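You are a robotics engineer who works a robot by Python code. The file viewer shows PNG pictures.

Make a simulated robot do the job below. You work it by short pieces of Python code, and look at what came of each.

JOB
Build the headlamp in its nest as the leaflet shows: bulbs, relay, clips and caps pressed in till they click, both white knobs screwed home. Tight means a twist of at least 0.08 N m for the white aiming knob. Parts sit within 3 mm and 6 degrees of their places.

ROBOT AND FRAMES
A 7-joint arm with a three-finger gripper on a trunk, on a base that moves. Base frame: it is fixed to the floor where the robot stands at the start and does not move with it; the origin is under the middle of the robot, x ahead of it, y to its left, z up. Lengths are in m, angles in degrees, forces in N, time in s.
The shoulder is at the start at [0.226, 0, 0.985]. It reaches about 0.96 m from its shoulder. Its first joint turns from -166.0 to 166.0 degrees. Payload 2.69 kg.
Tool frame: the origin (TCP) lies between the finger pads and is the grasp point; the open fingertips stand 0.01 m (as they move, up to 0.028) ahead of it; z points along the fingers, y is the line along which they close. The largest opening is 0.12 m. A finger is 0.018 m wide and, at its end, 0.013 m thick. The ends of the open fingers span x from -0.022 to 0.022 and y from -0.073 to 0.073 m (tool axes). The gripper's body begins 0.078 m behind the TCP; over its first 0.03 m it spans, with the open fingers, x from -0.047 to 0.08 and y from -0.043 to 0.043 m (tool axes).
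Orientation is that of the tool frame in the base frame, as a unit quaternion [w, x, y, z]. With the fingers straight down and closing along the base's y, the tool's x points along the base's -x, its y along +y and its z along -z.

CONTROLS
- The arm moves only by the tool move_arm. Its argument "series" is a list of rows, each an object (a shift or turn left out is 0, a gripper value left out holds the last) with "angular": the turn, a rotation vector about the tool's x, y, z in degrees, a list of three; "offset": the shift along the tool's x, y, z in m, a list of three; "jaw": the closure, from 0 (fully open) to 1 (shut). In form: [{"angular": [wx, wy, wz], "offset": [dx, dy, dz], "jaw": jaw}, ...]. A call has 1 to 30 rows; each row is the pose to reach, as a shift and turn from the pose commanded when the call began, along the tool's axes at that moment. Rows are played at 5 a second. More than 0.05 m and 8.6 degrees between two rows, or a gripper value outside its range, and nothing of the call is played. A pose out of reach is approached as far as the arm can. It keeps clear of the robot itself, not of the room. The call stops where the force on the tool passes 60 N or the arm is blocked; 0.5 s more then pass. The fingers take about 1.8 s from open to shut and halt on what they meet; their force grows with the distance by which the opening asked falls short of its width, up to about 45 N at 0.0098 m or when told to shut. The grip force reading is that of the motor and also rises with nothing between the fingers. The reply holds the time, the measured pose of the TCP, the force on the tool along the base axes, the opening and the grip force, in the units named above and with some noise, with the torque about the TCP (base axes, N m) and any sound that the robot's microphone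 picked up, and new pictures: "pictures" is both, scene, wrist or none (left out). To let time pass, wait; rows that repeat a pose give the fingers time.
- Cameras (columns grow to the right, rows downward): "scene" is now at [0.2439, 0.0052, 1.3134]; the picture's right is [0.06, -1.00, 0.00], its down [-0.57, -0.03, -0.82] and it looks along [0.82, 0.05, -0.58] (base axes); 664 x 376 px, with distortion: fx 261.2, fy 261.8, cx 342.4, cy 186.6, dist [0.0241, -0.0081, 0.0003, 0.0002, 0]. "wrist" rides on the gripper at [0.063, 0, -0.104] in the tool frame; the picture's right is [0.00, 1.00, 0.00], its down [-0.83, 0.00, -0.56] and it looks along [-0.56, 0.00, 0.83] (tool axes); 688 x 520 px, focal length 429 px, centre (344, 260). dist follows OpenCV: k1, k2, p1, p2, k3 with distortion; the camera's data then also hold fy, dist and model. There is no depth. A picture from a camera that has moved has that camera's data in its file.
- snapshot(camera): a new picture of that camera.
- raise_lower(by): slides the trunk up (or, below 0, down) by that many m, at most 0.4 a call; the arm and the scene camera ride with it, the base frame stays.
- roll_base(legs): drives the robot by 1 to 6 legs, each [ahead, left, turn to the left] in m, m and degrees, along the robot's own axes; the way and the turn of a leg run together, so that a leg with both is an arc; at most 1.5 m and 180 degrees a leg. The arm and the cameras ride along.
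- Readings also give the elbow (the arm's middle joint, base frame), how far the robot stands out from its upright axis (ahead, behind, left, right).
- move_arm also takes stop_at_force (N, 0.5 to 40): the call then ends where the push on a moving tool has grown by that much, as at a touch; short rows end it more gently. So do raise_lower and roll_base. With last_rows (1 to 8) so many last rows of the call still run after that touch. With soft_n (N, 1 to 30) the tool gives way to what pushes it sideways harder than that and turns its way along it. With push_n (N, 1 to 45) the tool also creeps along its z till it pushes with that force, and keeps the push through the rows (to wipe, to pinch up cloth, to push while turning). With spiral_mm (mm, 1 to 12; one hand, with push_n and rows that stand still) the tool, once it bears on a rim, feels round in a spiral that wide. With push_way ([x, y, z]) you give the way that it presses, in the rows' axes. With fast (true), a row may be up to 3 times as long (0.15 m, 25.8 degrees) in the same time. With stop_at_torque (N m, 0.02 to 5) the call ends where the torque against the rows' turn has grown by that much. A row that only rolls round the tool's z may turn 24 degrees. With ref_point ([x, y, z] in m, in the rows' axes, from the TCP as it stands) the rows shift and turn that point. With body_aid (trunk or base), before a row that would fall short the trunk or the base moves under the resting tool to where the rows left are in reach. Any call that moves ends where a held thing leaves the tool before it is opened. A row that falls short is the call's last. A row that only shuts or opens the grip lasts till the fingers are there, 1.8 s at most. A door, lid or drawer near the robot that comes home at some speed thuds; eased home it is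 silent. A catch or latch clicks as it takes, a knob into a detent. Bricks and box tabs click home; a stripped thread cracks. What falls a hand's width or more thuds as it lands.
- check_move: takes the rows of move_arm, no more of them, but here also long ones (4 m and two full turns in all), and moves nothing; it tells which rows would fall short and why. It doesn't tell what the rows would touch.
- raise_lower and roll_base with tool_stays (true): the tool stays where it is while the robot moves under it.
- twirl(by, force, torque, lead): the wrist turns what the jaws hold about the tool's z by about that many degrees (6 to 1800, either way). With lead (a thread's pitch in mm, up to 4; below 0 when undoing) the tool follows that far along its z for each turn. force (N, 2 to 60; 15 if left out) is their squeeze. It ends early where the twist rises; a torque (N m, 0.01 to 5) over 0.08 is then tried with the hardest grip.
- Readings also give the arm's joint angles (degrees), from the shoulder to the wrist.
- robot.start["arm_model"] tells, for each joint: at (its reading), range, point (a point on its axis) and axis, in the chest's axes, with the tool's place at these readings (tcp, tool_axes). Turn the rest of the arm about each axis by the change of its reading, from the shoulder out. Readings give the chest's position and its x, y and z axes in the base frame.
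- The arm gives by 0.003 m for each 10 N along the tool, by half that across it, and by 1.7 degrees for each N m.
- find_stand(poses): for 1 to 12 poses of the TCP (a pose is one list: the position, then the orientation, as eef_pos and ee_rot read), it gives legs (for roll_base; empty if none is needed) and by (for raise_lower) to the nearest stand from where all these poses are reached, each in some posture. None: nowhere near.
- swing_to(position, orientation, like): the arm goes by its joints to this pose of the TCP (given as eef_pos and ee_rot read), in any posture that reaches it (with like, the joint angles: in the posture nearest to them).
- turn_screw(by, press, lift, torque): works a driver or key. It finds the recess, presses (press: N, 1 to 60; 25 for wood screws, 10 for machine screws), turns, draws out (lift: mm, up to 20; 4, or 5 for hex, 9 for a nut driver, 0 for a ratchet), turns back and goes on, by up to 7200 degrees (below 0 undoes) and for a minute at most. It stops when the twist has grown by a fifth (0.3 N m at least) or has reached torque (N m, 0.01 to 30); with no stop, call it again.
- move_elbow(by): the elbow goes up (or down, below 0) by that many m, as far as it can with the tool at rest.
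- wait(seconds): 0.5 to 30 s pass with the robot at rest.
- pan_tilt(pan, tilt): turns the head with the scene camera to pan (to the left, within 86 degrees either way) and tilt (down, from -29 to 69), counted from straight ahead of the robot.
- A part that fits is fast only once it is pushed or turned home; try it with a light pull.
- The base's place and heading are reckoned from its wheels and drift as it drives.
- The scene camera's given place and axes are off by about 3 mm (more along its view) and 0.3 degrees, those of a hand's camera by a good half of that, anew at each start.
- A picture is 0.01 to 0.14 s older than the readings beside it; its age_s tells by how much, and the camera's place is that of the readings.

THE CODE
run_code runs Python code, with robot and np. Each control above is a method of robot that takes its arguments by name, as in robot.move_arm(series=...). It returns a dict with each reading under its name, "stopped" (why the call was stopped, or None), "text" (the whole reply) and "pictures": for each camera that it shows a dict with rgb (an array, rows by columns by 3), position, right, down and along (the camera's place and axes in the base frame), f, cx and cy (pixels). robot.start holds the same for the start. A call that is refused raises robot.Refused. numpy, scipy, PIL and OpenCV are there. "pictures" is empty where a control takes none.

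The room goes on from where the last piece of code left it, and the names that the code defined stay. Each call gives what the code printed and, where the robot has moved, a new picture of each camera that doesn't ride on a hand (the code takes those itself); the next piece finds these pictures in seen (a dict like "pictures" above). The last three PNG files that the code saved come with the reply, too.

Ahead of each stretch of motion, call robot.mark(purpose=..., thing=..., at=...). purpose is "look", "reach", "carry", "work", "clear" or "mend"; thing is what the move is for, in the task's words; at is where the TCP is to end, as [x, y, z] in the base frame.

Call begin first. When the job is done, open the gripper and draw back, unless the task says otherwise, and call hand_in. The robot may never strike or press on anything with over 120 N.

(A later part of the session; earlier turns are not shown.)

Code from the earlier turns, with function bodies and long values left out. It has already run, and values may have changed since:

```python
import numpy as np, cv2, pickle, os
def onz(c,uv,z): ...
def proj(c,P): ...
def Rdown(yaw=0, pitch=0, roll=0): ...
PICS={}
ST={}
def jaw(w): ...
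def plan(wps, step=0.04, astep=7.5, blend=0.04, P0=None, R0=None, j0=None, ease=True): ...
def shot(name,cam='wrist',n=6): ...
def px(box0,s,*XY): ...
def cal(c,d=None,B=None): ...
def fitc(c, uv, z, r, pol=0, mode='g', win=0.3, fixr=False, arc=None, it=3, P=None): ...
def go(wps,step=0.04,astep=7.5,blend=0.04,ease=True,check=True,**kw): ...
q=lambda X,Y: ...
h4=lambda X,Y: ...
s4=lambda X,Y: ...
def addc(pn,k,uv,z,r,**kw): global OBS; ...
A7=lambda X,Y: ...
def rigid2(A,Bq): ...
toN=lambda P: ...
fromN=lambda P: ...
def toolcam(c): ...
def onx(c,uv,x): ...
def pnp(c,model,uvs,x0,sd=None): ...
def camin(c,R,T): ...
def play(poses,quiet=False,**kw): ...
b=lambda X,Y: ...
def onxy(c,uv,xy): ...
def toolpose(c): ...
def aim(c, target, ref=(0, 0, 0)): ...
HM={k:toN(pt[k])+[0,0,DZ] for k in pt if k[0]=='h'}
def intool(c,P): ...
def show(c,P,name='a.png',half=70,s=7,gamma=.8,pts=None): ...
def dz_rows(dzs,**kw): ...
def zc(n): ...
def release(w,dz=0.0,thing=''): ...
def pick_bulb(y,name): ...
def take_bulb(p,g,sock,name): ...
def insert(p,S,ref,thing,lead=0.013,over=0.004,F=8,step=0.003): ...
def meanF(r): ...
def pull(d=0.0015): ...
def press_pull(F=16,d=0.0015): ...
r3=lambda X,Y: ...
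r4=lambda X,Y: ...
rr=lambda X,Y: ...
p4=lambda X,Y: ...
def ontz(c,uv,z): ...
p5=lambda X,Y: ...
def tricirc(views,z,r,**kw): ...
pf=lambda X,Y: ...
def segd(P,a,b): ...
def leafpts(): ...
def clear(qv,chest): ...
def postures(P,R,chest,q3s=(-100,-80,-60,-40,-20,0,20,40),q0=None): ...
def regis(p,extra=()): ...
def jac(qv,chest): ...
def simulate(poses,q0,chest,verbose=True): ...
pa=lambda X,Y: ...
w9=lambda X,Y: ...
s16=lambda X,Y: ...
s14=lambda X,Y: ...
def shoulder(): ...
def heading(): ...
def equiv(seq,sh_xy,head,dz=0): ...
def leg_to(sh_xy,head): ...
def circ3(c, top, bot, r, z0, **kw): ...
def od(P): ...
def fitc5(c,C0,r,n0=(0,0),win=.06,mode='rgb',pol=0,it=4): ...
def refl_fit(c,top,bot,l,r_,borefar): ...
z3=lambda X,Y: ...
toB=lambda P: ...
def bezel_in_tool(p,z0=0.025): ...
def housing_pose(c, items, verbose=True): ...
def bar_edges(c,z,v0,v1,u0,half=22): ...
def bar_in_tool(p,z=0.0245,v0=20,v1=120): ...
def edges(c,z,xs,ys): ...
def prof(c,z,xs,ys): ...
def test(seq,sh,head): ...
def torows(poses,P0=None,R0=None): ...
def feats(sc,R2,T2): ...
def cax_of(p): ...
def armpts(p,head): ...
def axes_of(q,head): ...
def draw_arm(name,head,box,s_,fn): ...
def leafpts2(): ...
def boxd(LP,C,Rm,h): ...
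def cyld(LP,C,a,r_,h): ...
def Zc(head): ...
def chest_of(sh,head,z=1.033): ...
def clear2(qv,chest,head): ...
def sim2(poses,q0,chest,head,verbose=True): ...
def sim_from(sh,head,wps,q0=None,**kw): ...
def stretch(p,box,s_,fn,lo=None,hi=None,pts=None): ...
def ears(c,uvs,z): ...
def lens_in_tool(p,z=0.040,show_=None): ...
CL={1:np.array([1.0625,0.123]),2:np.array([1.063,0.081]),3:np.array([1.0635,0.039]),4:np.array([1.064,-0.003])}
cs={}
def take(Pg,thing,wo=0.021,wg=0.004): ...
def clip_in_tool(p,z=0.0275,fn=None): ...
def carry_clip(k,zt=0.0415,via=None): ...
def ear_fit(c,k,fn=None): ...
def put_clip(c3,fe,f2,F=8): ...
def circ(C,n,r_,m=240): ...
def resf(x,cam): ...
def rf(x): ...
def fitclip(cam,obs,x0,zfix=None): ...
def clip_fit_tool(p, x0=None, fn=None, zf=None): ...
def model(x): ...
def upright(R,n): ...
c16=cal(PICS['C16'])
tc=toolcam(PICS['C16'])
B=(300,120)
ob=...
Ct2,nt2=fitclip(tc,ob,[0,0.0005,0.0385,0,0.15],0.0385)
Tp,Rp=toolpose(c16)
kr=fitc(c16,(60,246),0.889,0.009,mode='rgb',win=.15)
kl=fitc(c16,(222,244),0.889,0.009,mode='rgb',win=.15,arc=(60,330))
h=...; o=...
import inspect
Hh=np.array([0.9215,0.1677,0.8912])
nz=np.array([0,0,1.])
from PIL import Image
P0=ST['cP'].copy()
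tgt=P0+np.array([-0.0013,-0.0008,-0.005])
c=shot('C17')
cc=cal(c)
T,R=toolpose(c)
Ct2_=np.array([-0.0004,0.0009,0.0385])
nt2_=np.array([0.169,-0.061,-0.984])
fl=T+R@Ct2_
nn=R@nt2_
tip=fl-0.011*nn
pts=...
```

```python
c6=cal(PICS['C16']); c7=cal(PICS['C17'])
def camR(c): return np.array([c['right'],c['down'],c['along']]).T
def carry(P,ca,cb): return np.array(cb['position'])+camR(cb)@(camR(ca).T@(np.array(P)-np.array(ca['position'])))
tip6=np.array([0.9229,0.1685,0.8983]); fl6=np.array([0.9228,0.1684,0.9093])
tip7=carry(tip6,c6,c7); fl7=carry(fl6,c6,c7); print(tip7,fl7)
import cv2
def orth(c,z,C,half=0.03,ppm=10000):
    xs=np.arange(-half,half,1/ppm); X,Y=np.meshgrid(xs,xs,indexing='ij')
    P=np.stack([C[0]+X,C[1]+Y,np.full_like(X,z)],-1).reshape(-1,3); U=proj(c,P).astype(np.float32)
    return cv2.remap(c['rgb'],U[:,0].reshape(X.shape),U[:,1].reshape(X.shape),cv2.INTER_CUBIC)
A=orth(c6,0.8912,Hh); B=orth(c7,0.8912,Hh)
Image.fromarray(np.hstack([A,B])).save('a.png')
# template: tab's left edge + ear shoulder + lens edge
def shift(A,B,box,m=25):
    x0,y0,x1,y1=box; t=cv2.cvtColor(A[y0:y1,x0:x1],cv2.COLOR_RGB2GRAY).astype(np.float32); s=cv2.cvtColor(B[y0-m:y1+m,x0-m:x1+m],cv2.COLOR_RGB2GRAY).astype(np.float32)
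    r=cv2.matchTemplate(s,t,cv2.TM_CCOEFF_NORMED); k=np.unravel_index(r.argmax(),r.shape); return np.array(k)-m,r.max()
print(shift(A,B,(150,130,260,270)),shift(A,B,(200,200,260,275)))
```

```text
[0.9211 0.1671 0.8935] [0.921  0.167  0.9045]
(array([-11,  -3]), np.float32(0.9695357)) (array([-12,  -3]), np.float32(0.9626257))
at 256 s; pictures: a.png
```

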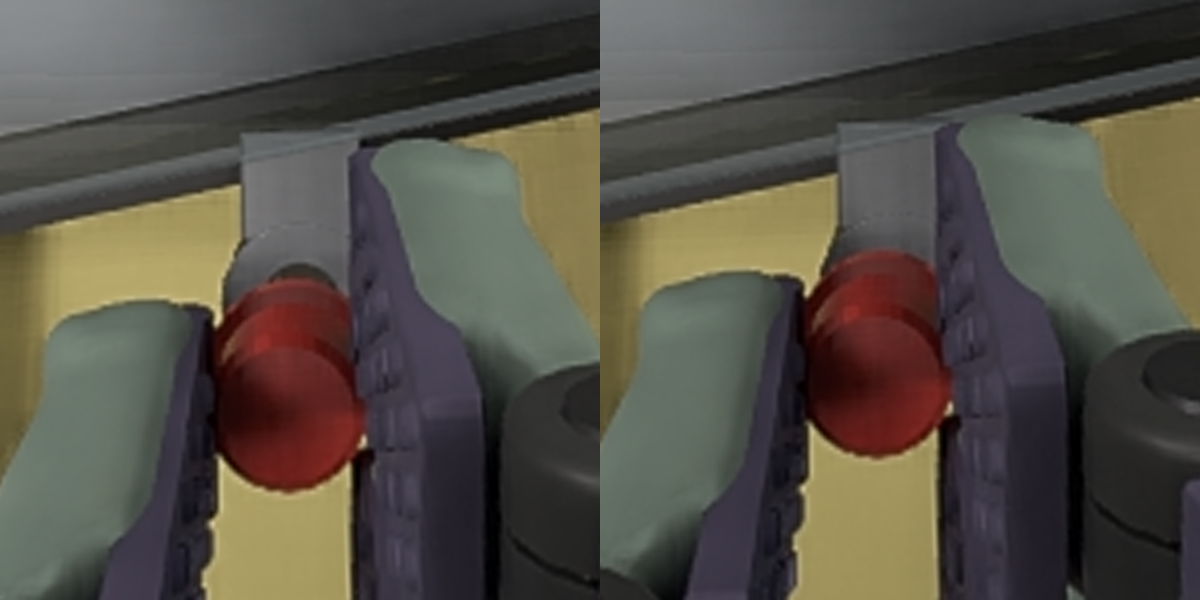

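```python
P0=ST['cP'].copy(); d=np.array([-0.0006,0.0003,0])
ps=[(P0+d+[0,0,z],ST['cR'],None) for z in [-0.0003,-0.001,-0.002,-0.003,-0.004,-0.0055,-0.007,-0.009,-0.011,-0.013]]
r=play(ps,stop_at_force=2.5); print(ST['cP'],ST['cP']-P0)
c=shot('C18'); cc=cal(c)
print(carry(tip6,c6,cc))
show(cc,Hh+[0,0,0.008],'b.png',half=50,s=9)
```

```text
t 258.8 P [0.9262, 0.169, 0.9319] ypr [ 0.3 -9.2 -3.3] F [0.1, -0.2, 1.7] T [0.01, 0.0, 0.01] w 0.0124 g 30.2 q [68.6, 105.1, -77.9, 118.6, -69.1, 102.7, -149.4] STOP: stopped in row 10: the force on the tool changed by as much as was asked; the commanded pose now lies on the row's line, as far along as the tool got
   > joints allow a turn about the tool's z of: [100.0, -20.0]
   > stopped in row 10: the force on the tool changed by as much as was asked; the commanded pose now lies on the row's line, as far along as the tool got
[0.9284 0.1676 0.9321] [-0.0006  0.0003 -0.013 ]
[0.9208 0.1674 0.8815]
at 259 s; pictures: scene, b.png
```

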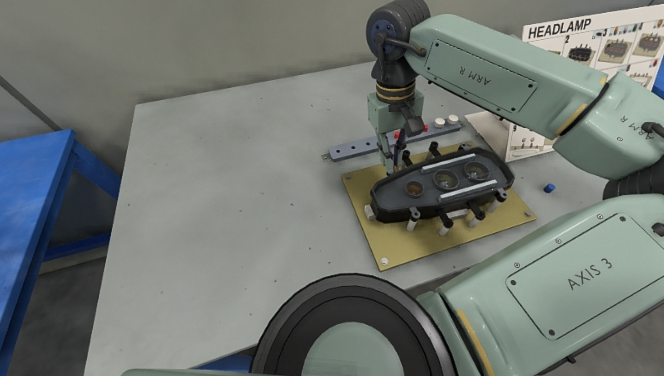

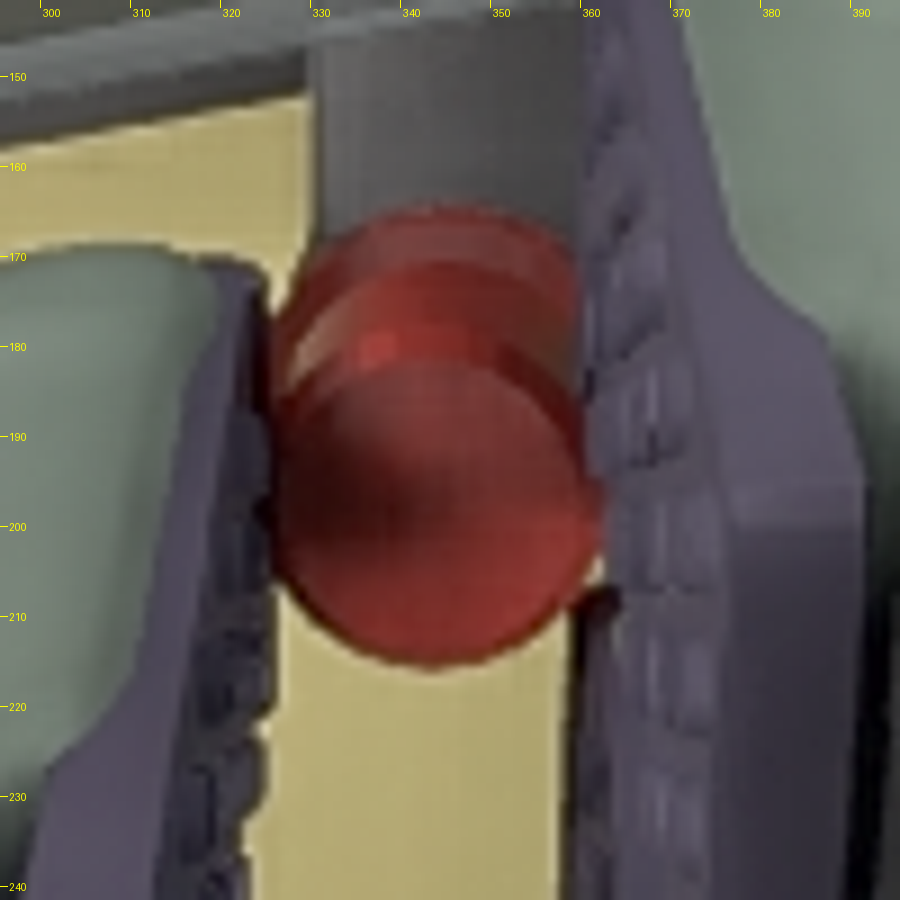

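```python
r=dz_rows([-0.001,-0.002,-0.003,-0.004,-0.005,-0.005,-0.005],stop_at_force=14)
print(r['text'][:900])
c=shot('C19'); cc=cal(c); print(carry(tip6,c6,cc))
show(cc,Hh+[0,0,0.008],'b.png',half=50,s=9)
```

```text
t 260.4 P [0.9282, 0.1684, 0.9304] ypr [ 0.2 -9.5 -3.4] F [-3.6, 0.1, 10.4] T [-0.04, 0.14, 0.02] w 0.0117 g 29.1 q [68.3, 105.0, -78.2, 118.4, -69.2, 102.8, -149.3]  
   > mean force: [-3.09, -0.42, 10.6]
   > joints allow a turn about the tool's z of: [100.0, -20.0]
   > heard: snap
t: 260.4
eef_pos: [0.9282, 0.1684, 0.9304]
ee_rot: [-0.083, -0.004, 0.996, -0.03]
force: [-3.6, 0.1, 10.4]
mean force: [-3.09, -0.42, 10.6]
ft_torque: [-0.04, 0.14, 0.02]
gripper_width: 0.0117
grasp_force: 29.1
joint angles: [68.3, 105.0, -78.2, 118.4, -69.2, 102.8, -149.3]
elbow: [0.6424, 0.0254, 1.1334]
joints allow a turn about the tool's z of: [100.0, -20.0]
trunk travel left (down, up): [-0.609, 0.004]
robot x, y, heading: [0.3914, 0.455, -21.6]
stands out: [0.687, 0.306, 0.306, 0.381]
chest position: [0.5112, 0.4084, 1.032]
chest axes: [[0.9321, -0.3622, 0.0009], [0.3622, 0.9321, 0.0], [-0.0008, 0.0003, 1.0]]
head pan, tilt: [3.4, 55.0]
heard: snap
[0.9203 0.168  0.8796]
at 260 s; pictures: scene, b.png
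```

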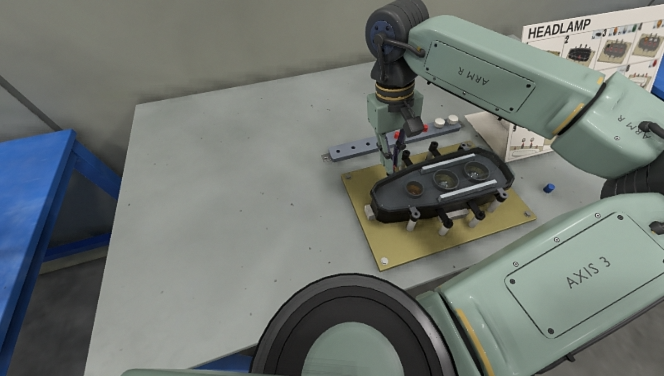

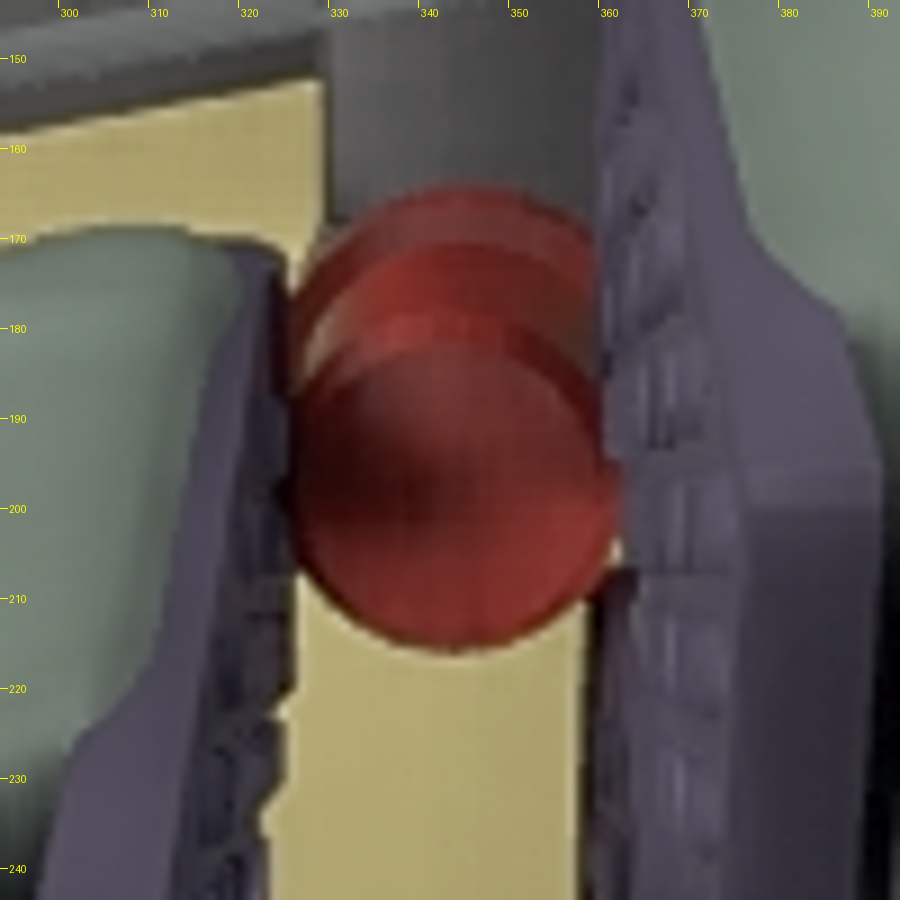

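```python
print(pull(0.0013))
```

```text
t 261.5 P [0.9282, 0.1683, 0.9304] ypr [ 0.3 -9.3 -3.3] F [-0.6, 0.7, -2.5] T [0.01, 0.02, 0.03] w 0.0117 g 29.7 q [68.5, 105.0, -78.0, 118.7, -69.2, 102.7, -149.3]  
   > mean force: [-0.02, 0.09, -2.84]
   > joints allow a turn about the tool's z of: [100.0, -20.0]
-2.84
at 262 s; pictures: scene
```

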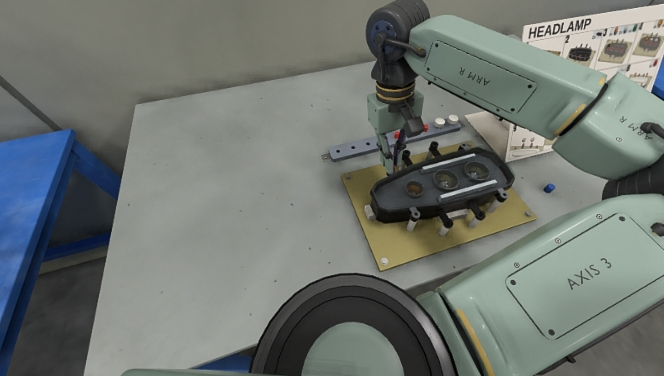

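```python
print(CL, cs if 'cs' in globals() else None)
R90=Rdown(-90)
C2=np.array([1.0637,0.0815]); 
P=ST['cP'].copy()
Ph=np.r_[C2+[0.0003,-0.001],0.895]
wps=[(P+[0.001,0,0.03],None,jaw(0.024)),(np.array([0.99,0.13,0.975]),Rdown(-50,-2,-1),None),(Ph+[-0.002,0.001,0.04],R90,None),(Ph,R90,None)]
pl=plan(wps); print(len(pl))
print(sim2(pl,ST['q'],ST['chest'],heading()))
print(R90)
```

```text
{1: array([1.0625, 0.123 ]), 2: array([1.063, 0.081]), 3: array([1.0635, 0.039 ]), 4: array([ 1.064, -0.003])} {1: array([1.0632, 0.123 , 0.8455]), 2: array([1.0637, 0.0815, 0.8455]), 3: array([1.0644, 0.04  , 0.8455]), 4: array([ 1.0651, -0.0017,  0.8455])}
15
end q [ 58. 109. -94.  92. -71.  86. -79.] elbow [0.704 0.044 1.147] min clearance 0.181 wrist at row 14 of 15 end 0.181 min elbow z 1.143
[(array([  68.4787,  106.5442,  -75.5718,  117.0095,  -67.0951,  104.3681, -150.0345]), np.float64(0.2653271618153219), 'grip', array([0.6411, 0.0295, 1.1426])), (array([  68.3056,  107.6191,  -75.32  ,  114.7918,  -66.071 ,  104.0295, -145.8524]), np.float64(0.2556371077643757), 'grip', array([0.6421, 0.0318, 1.1492])), (array([  68.2095,  108.3084,  -75.9596,  112.9211,  -65.7261,  102.7695, -140.2621]), np.float64(0.24443474212796454), 'grip', array([0.6428, 0.0332, 1.1529])), (array([  68.0549,  108.968 ,  -76.6642,  111.0806,  -65.4741,  101.4405, -134.6401]), np.float64(0.23435102347045222), 'grip', array([0.6438, 0.0346, 1.1564])), (array([  67.8818,  109.6301,  -77.3684,  109.3276,  -65.2543,  100.0698, -128.9431]), np.float64(0.22576827374446293), 'grip', array([0.6448, 0.036 , 1.1599])), (array([  67.7003,  110.2632,  -78.119 ,  107.7154,  -65.1145,   98.6172, -123.15  ]), np.float64(0.21869392751792216), 'grip', array([0.646 , 0.0374, 1.1632])), (array([  67.5188,  110.8387,  -78.9542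,  106.2919,  -65.0958,   97.0466, -117.239 ]), np.float64(0.21309924585555517), 'grip', array([0.6471, 0.0387, 1.1661])), (array([  67.331 ,  111.3609,  -79.874 ,  105.0527,  -65.1999,   95.3643, -111.2028]), np.float64(0.20894035058602178), 'grip', array([0.6483, 0.0399, 1.1686])), (array([  65.8566,  111.8466,  -81.807 ,  102.3155,  -65.6092,   94.1882, -105.5677]), np.float64(0.20175872265372224), 'grip', array([0.657 , 0.0418, 1.1703])), (array([ 64.2672, 112.0627, -83.9631,  99.6694, -66.1971,  92.891 , -99.8301]), np.float64(0.19547715250955267), 'grip', array([0.6663, 0.0434, 1.1704])), (array([ 62.6039, 112.1068, -86.1453,  97.0357, -66.8269,  91.5857, -94.0154]), np.float64(0.1904002177866491), 'grip', array([0.6759, 0.045 , 1.1694])), (array([ 60.8393, 112.0511, -88.2704,  94.2841, -67.4187,  90.3804, -88.1753]), np.float64(0.18671052964540663), 'grip', array([0.6861, 0.0467, 1.1678])), (array([ 59.1415, 111.8772, -90.3252,  91.7432, -67.9971,  89.1633, -82.166 ]), np.float64(0.18499953827217686), 'grip', array([0.6959, 0.0484, 1.1657])), (array([ 57.9948, 110.2611, -92.7934,  91.0416, -69.7709,  87.0203, -79.2176]), np.float64(0.18295304174853802), 'grip', array([0.7031, 0.0461, 1.1548])), (array([ 57.8339, 109.0184, -94.0957,  91.6559, -71.0561,  85.5903, -78.834 ]), np.float64(0.181114730097071), 'wrist', array([0.7045, 0.0436, 1.1466]))]
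[[-0.  1.  0.]
 [ 1.  0.  0.]
 [ 0.  0. -1.]]
at 262 s; pictures: none, as the robot has not moved
```

```python
release(0.022,thing='red clip')
P=ST['cP'].copy()
robot.mark(purpose='reach',thing='red clip',at=[float(C2[0]),float(C2[1]),0.8705])
wps=[(P+[0.002,0,0.03],None,jaw(0.024)),(np.array([0.99,0.13,0.975]),Rdown(-50,-2,-1),None),(Ph+[-0.002,0.001,0.04],R90,None),(Ph,R90,None)]
r=go(wps,step=0.035,blend=0.02)
c=shot('D1'); cc=cal(c)
f=fitc(cc,None,0.8455,0.0060,mode='red',pol=-1,win=.4,P=cs[2]); print(f['C'],f.get('r'),f['res'])
show(cc,cs[2],'a.png',half=60,s=8,pts=f['out']); Image.fromarray(c['rgb']).save('b.png'); print(toolpose(c)[0])
```

```text
t 262.3 P [0.9274, 0.1689, 0.933] ypr [ 0.3 -9.3 -3.3] F [-0.3, 0.1, -0.3] T [0.01, 0.02, 0.02] w 0.0222 g 0.1 q [68.5, 105.0, -77.9, 118.6, -69.1, 102.8, -149.3]  
   > mean force: [-0.36, 0.04, -1.34]
   > joints allow a turn about the tool's z of: [100.0, -20.0]
t 266.0 P [1.0632, 0.0814, 0.8949] ypr [-90.   -0.2   0.1] F [-0.3, 0.9, -0.2] T [-0.01, -0.02, 0.0] w 0.0239 g 0.1 q [58.0, 105.7, -90.9, 91.7, -74.2, 88.5, -77.9]  
   > joints allow a turn about the tool's z of: [250.0, -90.0]
[1.0639 0.081  0.8455] 0.006368722432466006 0.09139607791432282
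[1.0635 0.0816 0.8941]
at 266 s; pictures: scene, a.png, b.png
```

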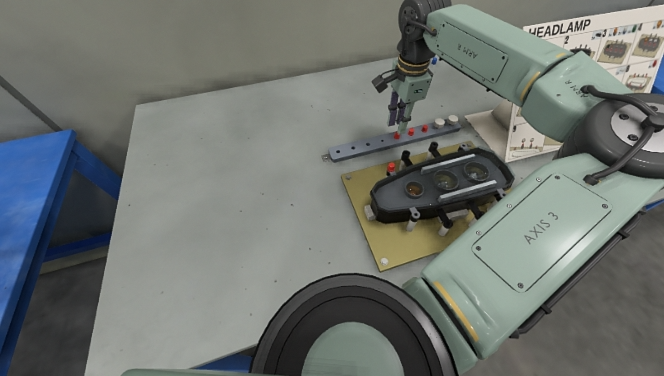

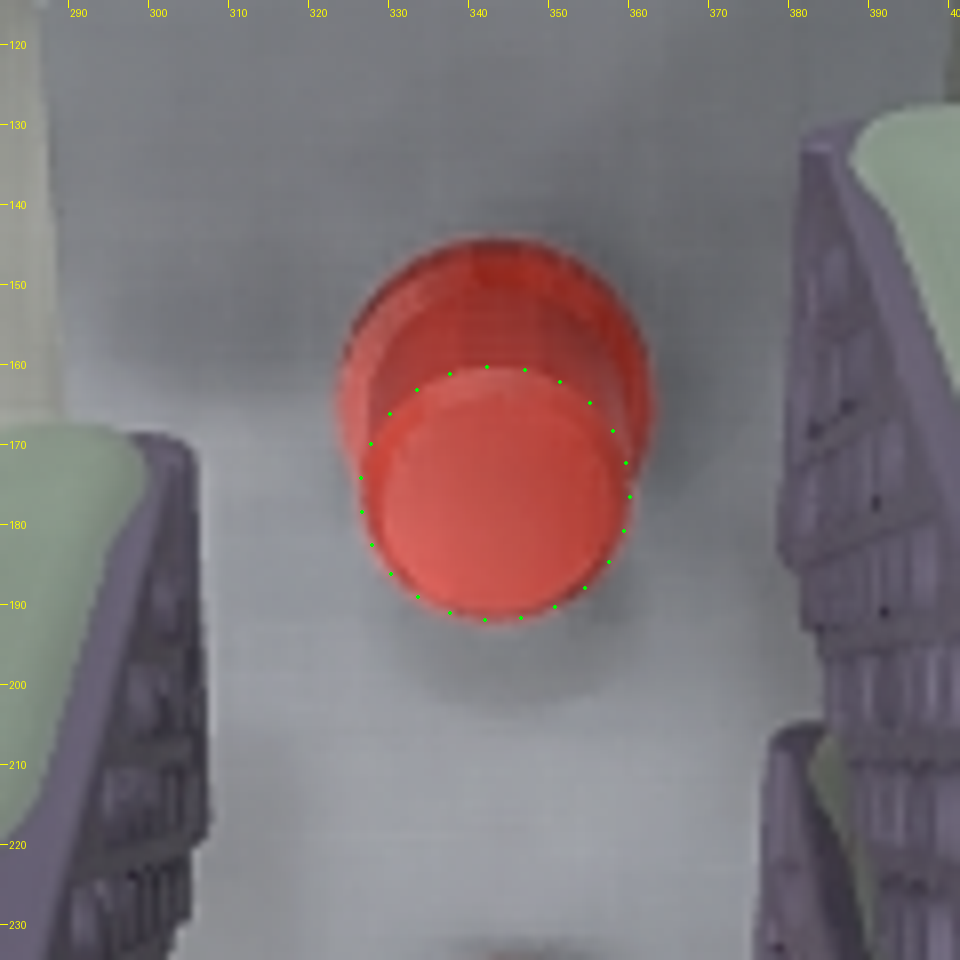

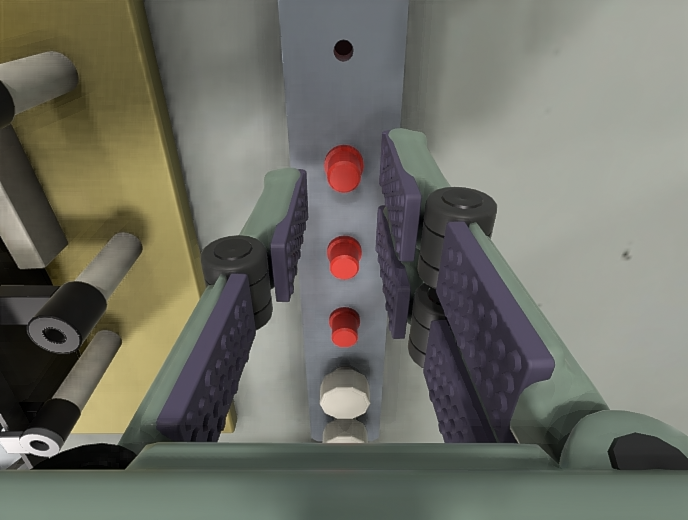

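```python
Pg=aim(c,np.r_[f['C'][:2],0.8457],(0.001,0.0005,0.0247)); print(Pg,ST['cP'])
r=take(Pg,'red clip',wo=0.021,wg=0.004)
c=shot('D2'); print(toolpose(c)[0])
fh,ff=clip_in_tool(c,z=0.025,fn='a.png')
```

```text
[1.0638 0.0788 0.8713] [1.064  0.0805 0.895 ]
t 267.2 P [1.0634, 0.079, 0.8718] ypr [-90.   -0.2   0.1] F [0.2, -0.4, -0.1] T [0.0, -0.03, 0.04] w 0.021 g 0.1 q [58.1, 103.9, -92.7, 92.5, -76.1, 86.6, -77.7]  
   > joints allow a turn about the tool's z of: [250.0, -90.0]
t 268.2 P [1.0634, 0.0789, 0.8716] ypr [-90.   -0.2   0.1] F [0.0, 0.5, -1.0] T [-0.01, 0.02, -0.01] w 0.0112 g 28.7 q [58.1, 103.9, -92.7, 92.5, -76.1, 86.6, -77.7]  
   > mean force: [0.08, 0.09, -0.26]
   > joints allow a turn about the tool's z of: [250.0, -90.0]
[1.0637 0.0801 0.8705]
head [0.0005 0.0004 0.025 ] flange [0.0005 0.0005 0.039 ] v 163.5 218.8
at 268 s; pictures: scene, a.png
```

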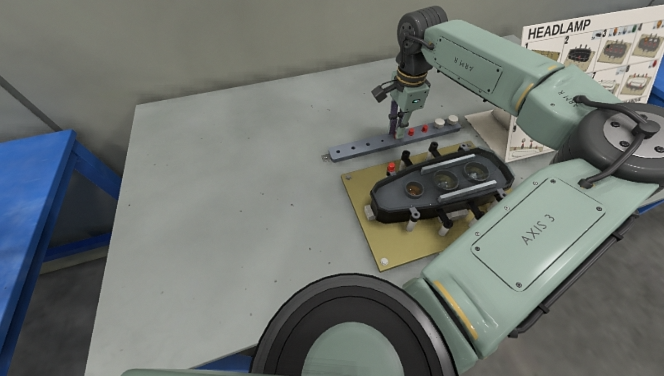

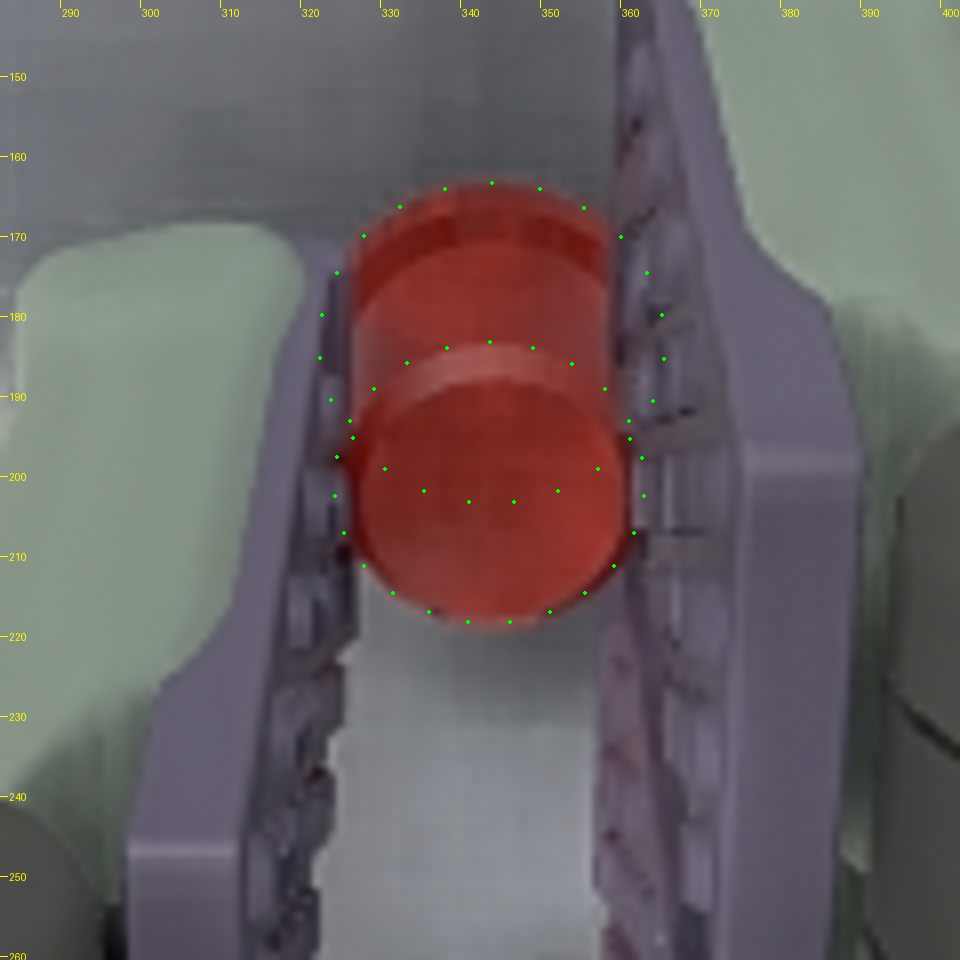

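```python
r=carry_clip('hNL',zt=0.039)
c3=shot('D3'); fh,ff=clip_in_tool(c3,z=0.025)
cc3,fe,fhole=ear_fit(c3,'hNL','a.png'); T,R=toolpose(c3); print('flange',T+R@ff['C'])
show(cc3,fe['C']+[0,0,0.01],'b.png',half=60,s=8); Image.fromarray(c3['rgb']).save('c.png')
```

```text
t 271.1 P [0.8042, 0.1678, 0.9484] ypr [-90.   -0.2   0.1] F [-1.0, -1.2, -0.2] T [-0.04, 0.02, 0.0] w 0.0112 g 29.0 q [98.6, 105.6, -65.7, 138.2, -61.4, 93.5, -67.5]  
   > joints allow a turn about the tool's z of: [30.0, -110.0]
head [0.0006 0.0004 0.025 ] flange [0.0006 0.0005 0.039 ] v 163.2 218.6
ear [0.8042 0.1674 0.889 ] 0.11 hole [0.8041 0.1674 0.892 ] model [0.8048 0.1681 0.8889]
flange [0.8048 0.1696 0.9096]
at 271 s; pictures: scene, a.png, b.png, c.png
```

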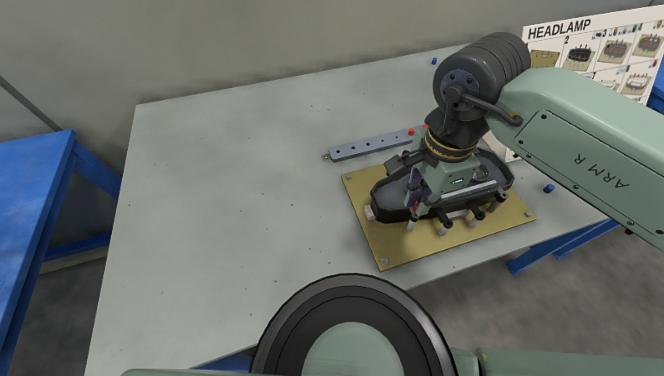

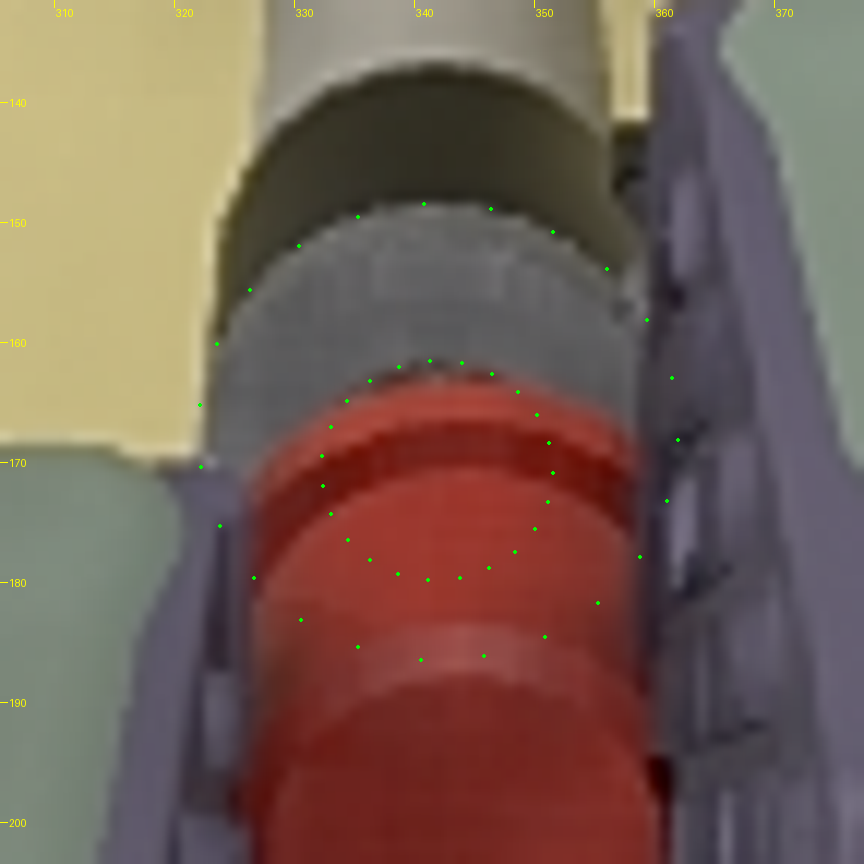

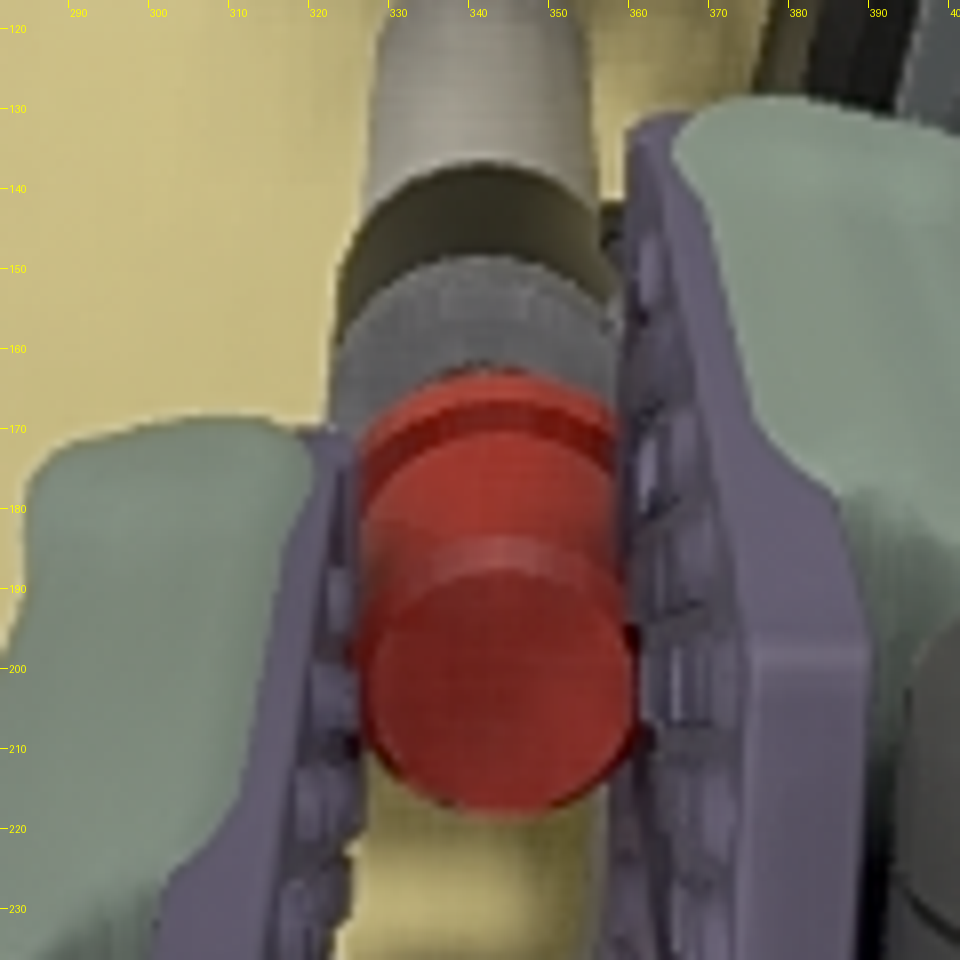

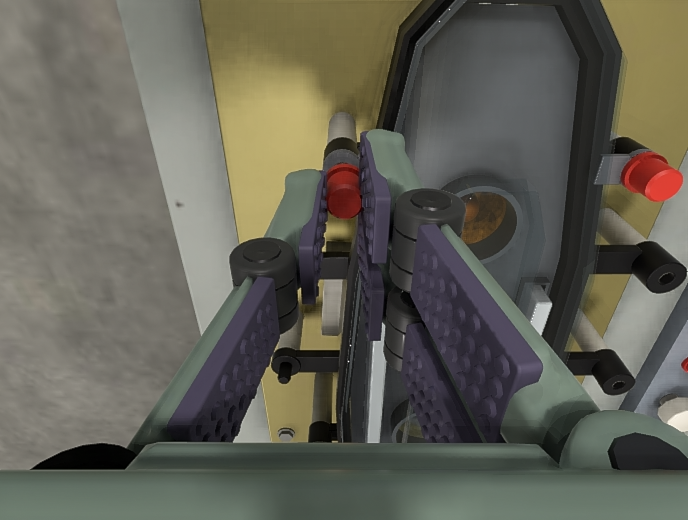

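```python
def resid(c,k,Ft,fn=None):
    cc_=cal(c); E_=od(HM[k])
    f=fitc(cc_,None,0.889,0.008,mode='g',pol=-1,win=.3,P=E_,arc=(45,135),fixr=True)
    f=fitc(cc_,None,0.889,0.008,mode='g',pol=-1,win=.12,P=f['C'],arc=(45,135),fixr=True)
    T,R=toolpose(c); F_=T+R@Ft; tip=T+R@(np.array(Ft)+[0,0,0.011])
    d=f['C'][:2]-tip[:2]
    print('ear',f['C'],'res',round(f['res'],2),'flange',F_,'offset mm',(d*1000).round(2),'tip above',round((tip[2]-0.892)*1000,1))
    if fn: show(cc_,f['C']+[0,0,0.005],fn,half=40,s=11,pts=f['out'])
    return d,F_[2]
def approach(d,zf,zgoal=0.9052,gain=0.9):
    P0=ST['cP'].copy(); D=np.r_[d*gain,min(zgoal-zf,0)]
    return play([(P0+D*np.array(s),ST['cR'],None) for s in [(0.6,0.6,0.4),(1,1,0.8),(1,1,1),(1,1,1)]],stop_at_force=2.5)
Ft=ff['C'].copy()
d,zf=resid(c3,'hNL',Ft)
robot.mark(purpose='work',thing='red clip',at=[0.804,0.1668,0.931])
r=approach(d,zf)
c4=shot('D4'); d,zf=resid(c4,'hNL',Ft,'a.png')
```

```text
ear [0.8041 0.1674 0.889 ] res 0.09 flange [0.8048 0.1696 0.9096] offset mm [-0.75 -2.29] tip above 6.6
t 272.0 P [0.8037, 0.1661, 0.9453] ypr [-90.   -0.2   0.1] F [0.5, -0.2, 1.0] T [0.0, 0.02, 0.0] w 0.0112 g 29.7 q [99.0, 105.2, -66.1, 138.4, -62.0, 93.4, -67.8]  
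   > joints allow a turn about the tool's z of: [30.0, -110.0]
ear [0.8048 0.1678 0.889 ] res 0.09 flange [0.8037 0.1682 0.9066] offset mm [ 1.   -0.44] tip above 3.6
at 272 s; pictures: scene, a.png
```

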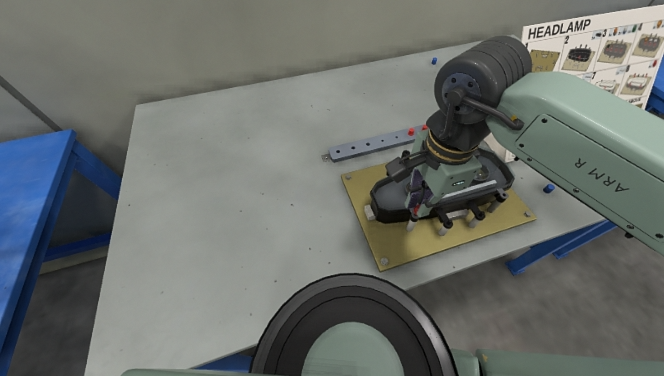

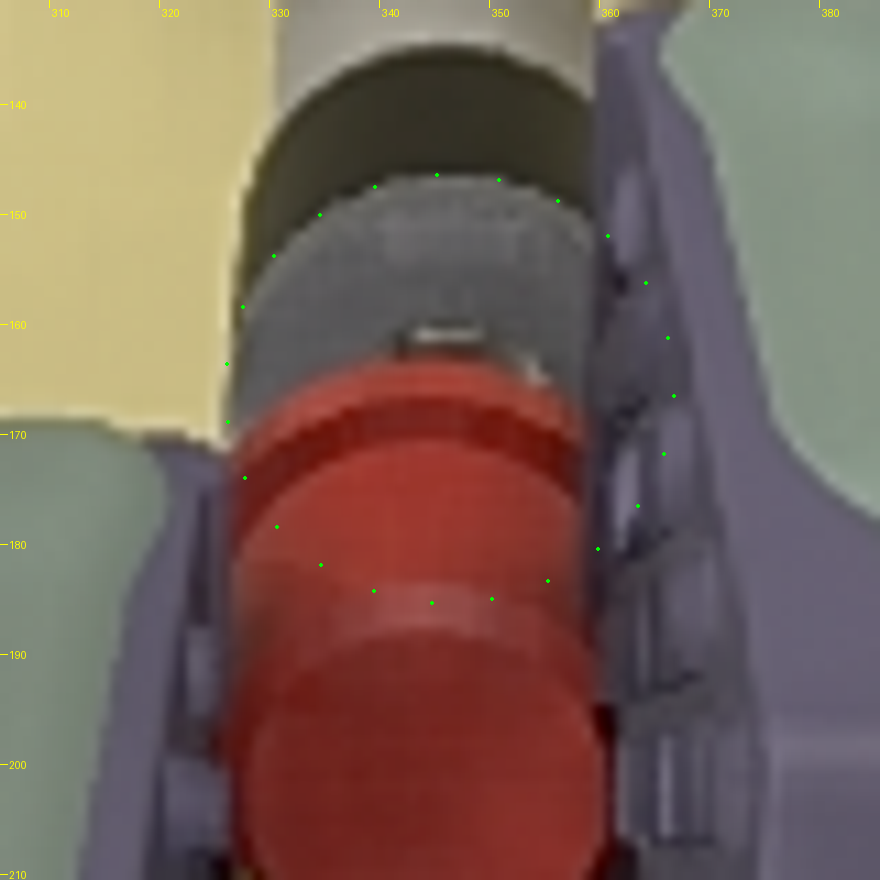

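```python
def enter(d,zf,gain=0.75,F=2.5):
    P0=ST['cP'].copy(); D=np.r_[d*gain,0]; h=zf-0.892   # flange height over seat
    zs=[-0.0005,-0.0015]+list(-np.linspace(0.003,h-0.007,3))+list(-np.linspace(h-0.004,h+0.001,3))
    r=play([(P0+D+[0,0,z],ST['cR'],None) for z in zs],stop_at_force=F); print('moved',(ST['cP']-P0).round(4)); return r
r=enter(d,zf)
c5=shot('D5'); d,zf=resid(c5,'hNL',Ft,'a.png'); clip_in_tool(c5,z=0.025);
```

```text
t 273.5 P [0.8041, 0.1674, 0.942] ypr [-90.   -0.2   0.1] F [0.4, -0.8, -0.6] T [0.05, -0.01, -0.03] w 0.0112 g 29.5 q [98.8, 105.0, -66.6, 138.5, -62.5, 93.2, -67.7] STOP: stopped in row 5: the force on the tool changed by as much as was asked; the commanded pose now lies on the row's line, as far along as the tool got
   > joints allow a turn about the tool's z of: [30.0, -110.0]
   > stopped in row 5: the force on the tool changed by as much as was asked; the commanded pose now lies on the row's line, as far along as the tool got
moved [ 0.0008 -0.0003 -0.0036]
ear [0.805  0.1674 0.889 ] res 0.1 flange [0.805  0.1673 0.904 ] offset mm [-0.1   0.01] tip above 1.0
head [0.0006 0.0004 0.025 ] flange [0.0006 0.0005 0.039 ] v 163.1 218.6
at 274 s; pictures: scene, a.png
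```

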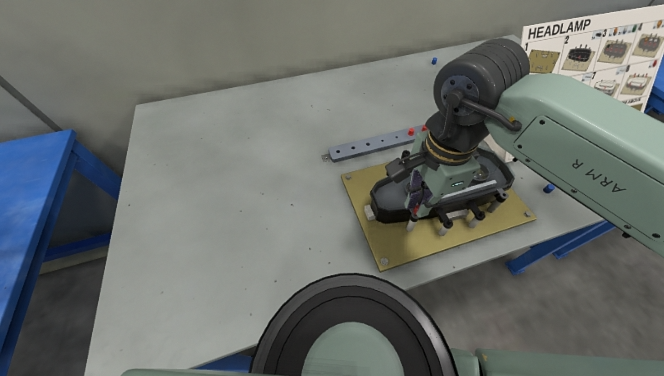

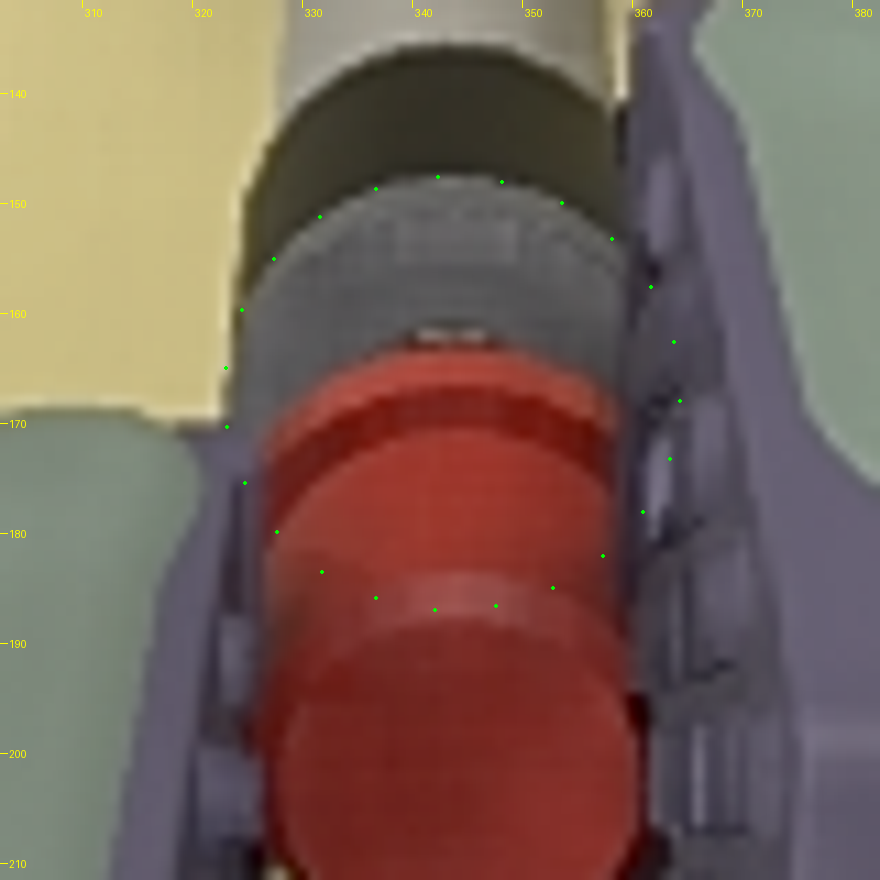

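```python
def bosses(c,keys=('hKL','hKR'),fn=None):
    cc_=cal(c); out={}; items=[]
    for k in keys:
        E_=od(HM[k])
        f=fitc(cc_,None,0.889,0.0034,mode='g',pol=0,win=.4,P=E_)
        out[k]=f; print(k,f['C'],'r',round(f['r'],4),'res',round(f['res'],2),'model',E_)
    return out
for nm in ['D3','D5']:
    o=bosses(PICS[nm])
cc5=cal(c5)
show(cc5,od(HM['hKL']),'a.png',half=45,s=10,pts=o['hKL']['out'])
show(cc5,od(HM['nipL']),'b.png',half=45,s=10,pts=proj(cc5,circ(od(HM['nipL']),nz,0.003,20)))
show(cc5,od(HM['hFL'])+[0,0,0.008],'c.png',half=55,s=8,pts=np.r_[proj(cc5,circ(np.r_[od(HM['hFL'])[:2],0.9062],nz,0.0055,30)),proj(cc5,circ(np.r_[od(HM['hFL'])[:2],0.892],nz,0.0081,30))])
print(HM); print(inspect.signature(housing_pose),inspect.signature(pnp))
```

```text
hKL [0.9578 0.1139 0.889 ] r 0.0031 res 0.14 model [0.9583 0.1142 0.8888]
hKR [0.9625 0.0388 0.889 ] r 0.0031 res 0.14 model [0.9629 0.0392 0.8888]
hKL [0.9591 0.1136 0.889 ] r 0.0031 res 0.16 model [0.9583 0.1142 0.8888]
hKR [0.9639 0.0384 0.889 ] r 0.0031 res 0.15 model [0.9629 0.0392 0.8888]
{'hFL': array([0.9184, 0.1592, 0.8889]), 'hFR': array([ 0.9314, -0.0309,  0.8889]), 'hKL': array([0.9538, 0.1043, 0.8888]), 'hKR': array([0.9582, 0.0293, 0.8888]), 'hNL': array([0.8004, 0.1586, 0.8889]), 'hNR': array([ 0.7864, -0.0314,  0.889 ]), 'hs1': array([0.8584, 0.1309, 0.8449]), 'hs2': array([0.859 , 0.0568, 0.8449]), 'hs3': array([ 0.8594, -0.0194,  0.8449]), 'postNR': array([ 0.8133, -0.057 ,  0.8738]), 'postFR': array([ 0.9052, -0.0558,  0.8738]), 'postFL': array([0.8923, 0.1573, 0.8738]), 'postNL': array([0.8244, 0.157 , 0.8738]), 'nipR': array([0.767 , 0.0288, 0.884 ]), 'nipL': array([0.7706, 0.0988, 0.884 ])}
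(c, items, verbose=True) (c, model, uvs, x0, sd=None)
at 274 s; pictures: a.png, b.png, c.png
```

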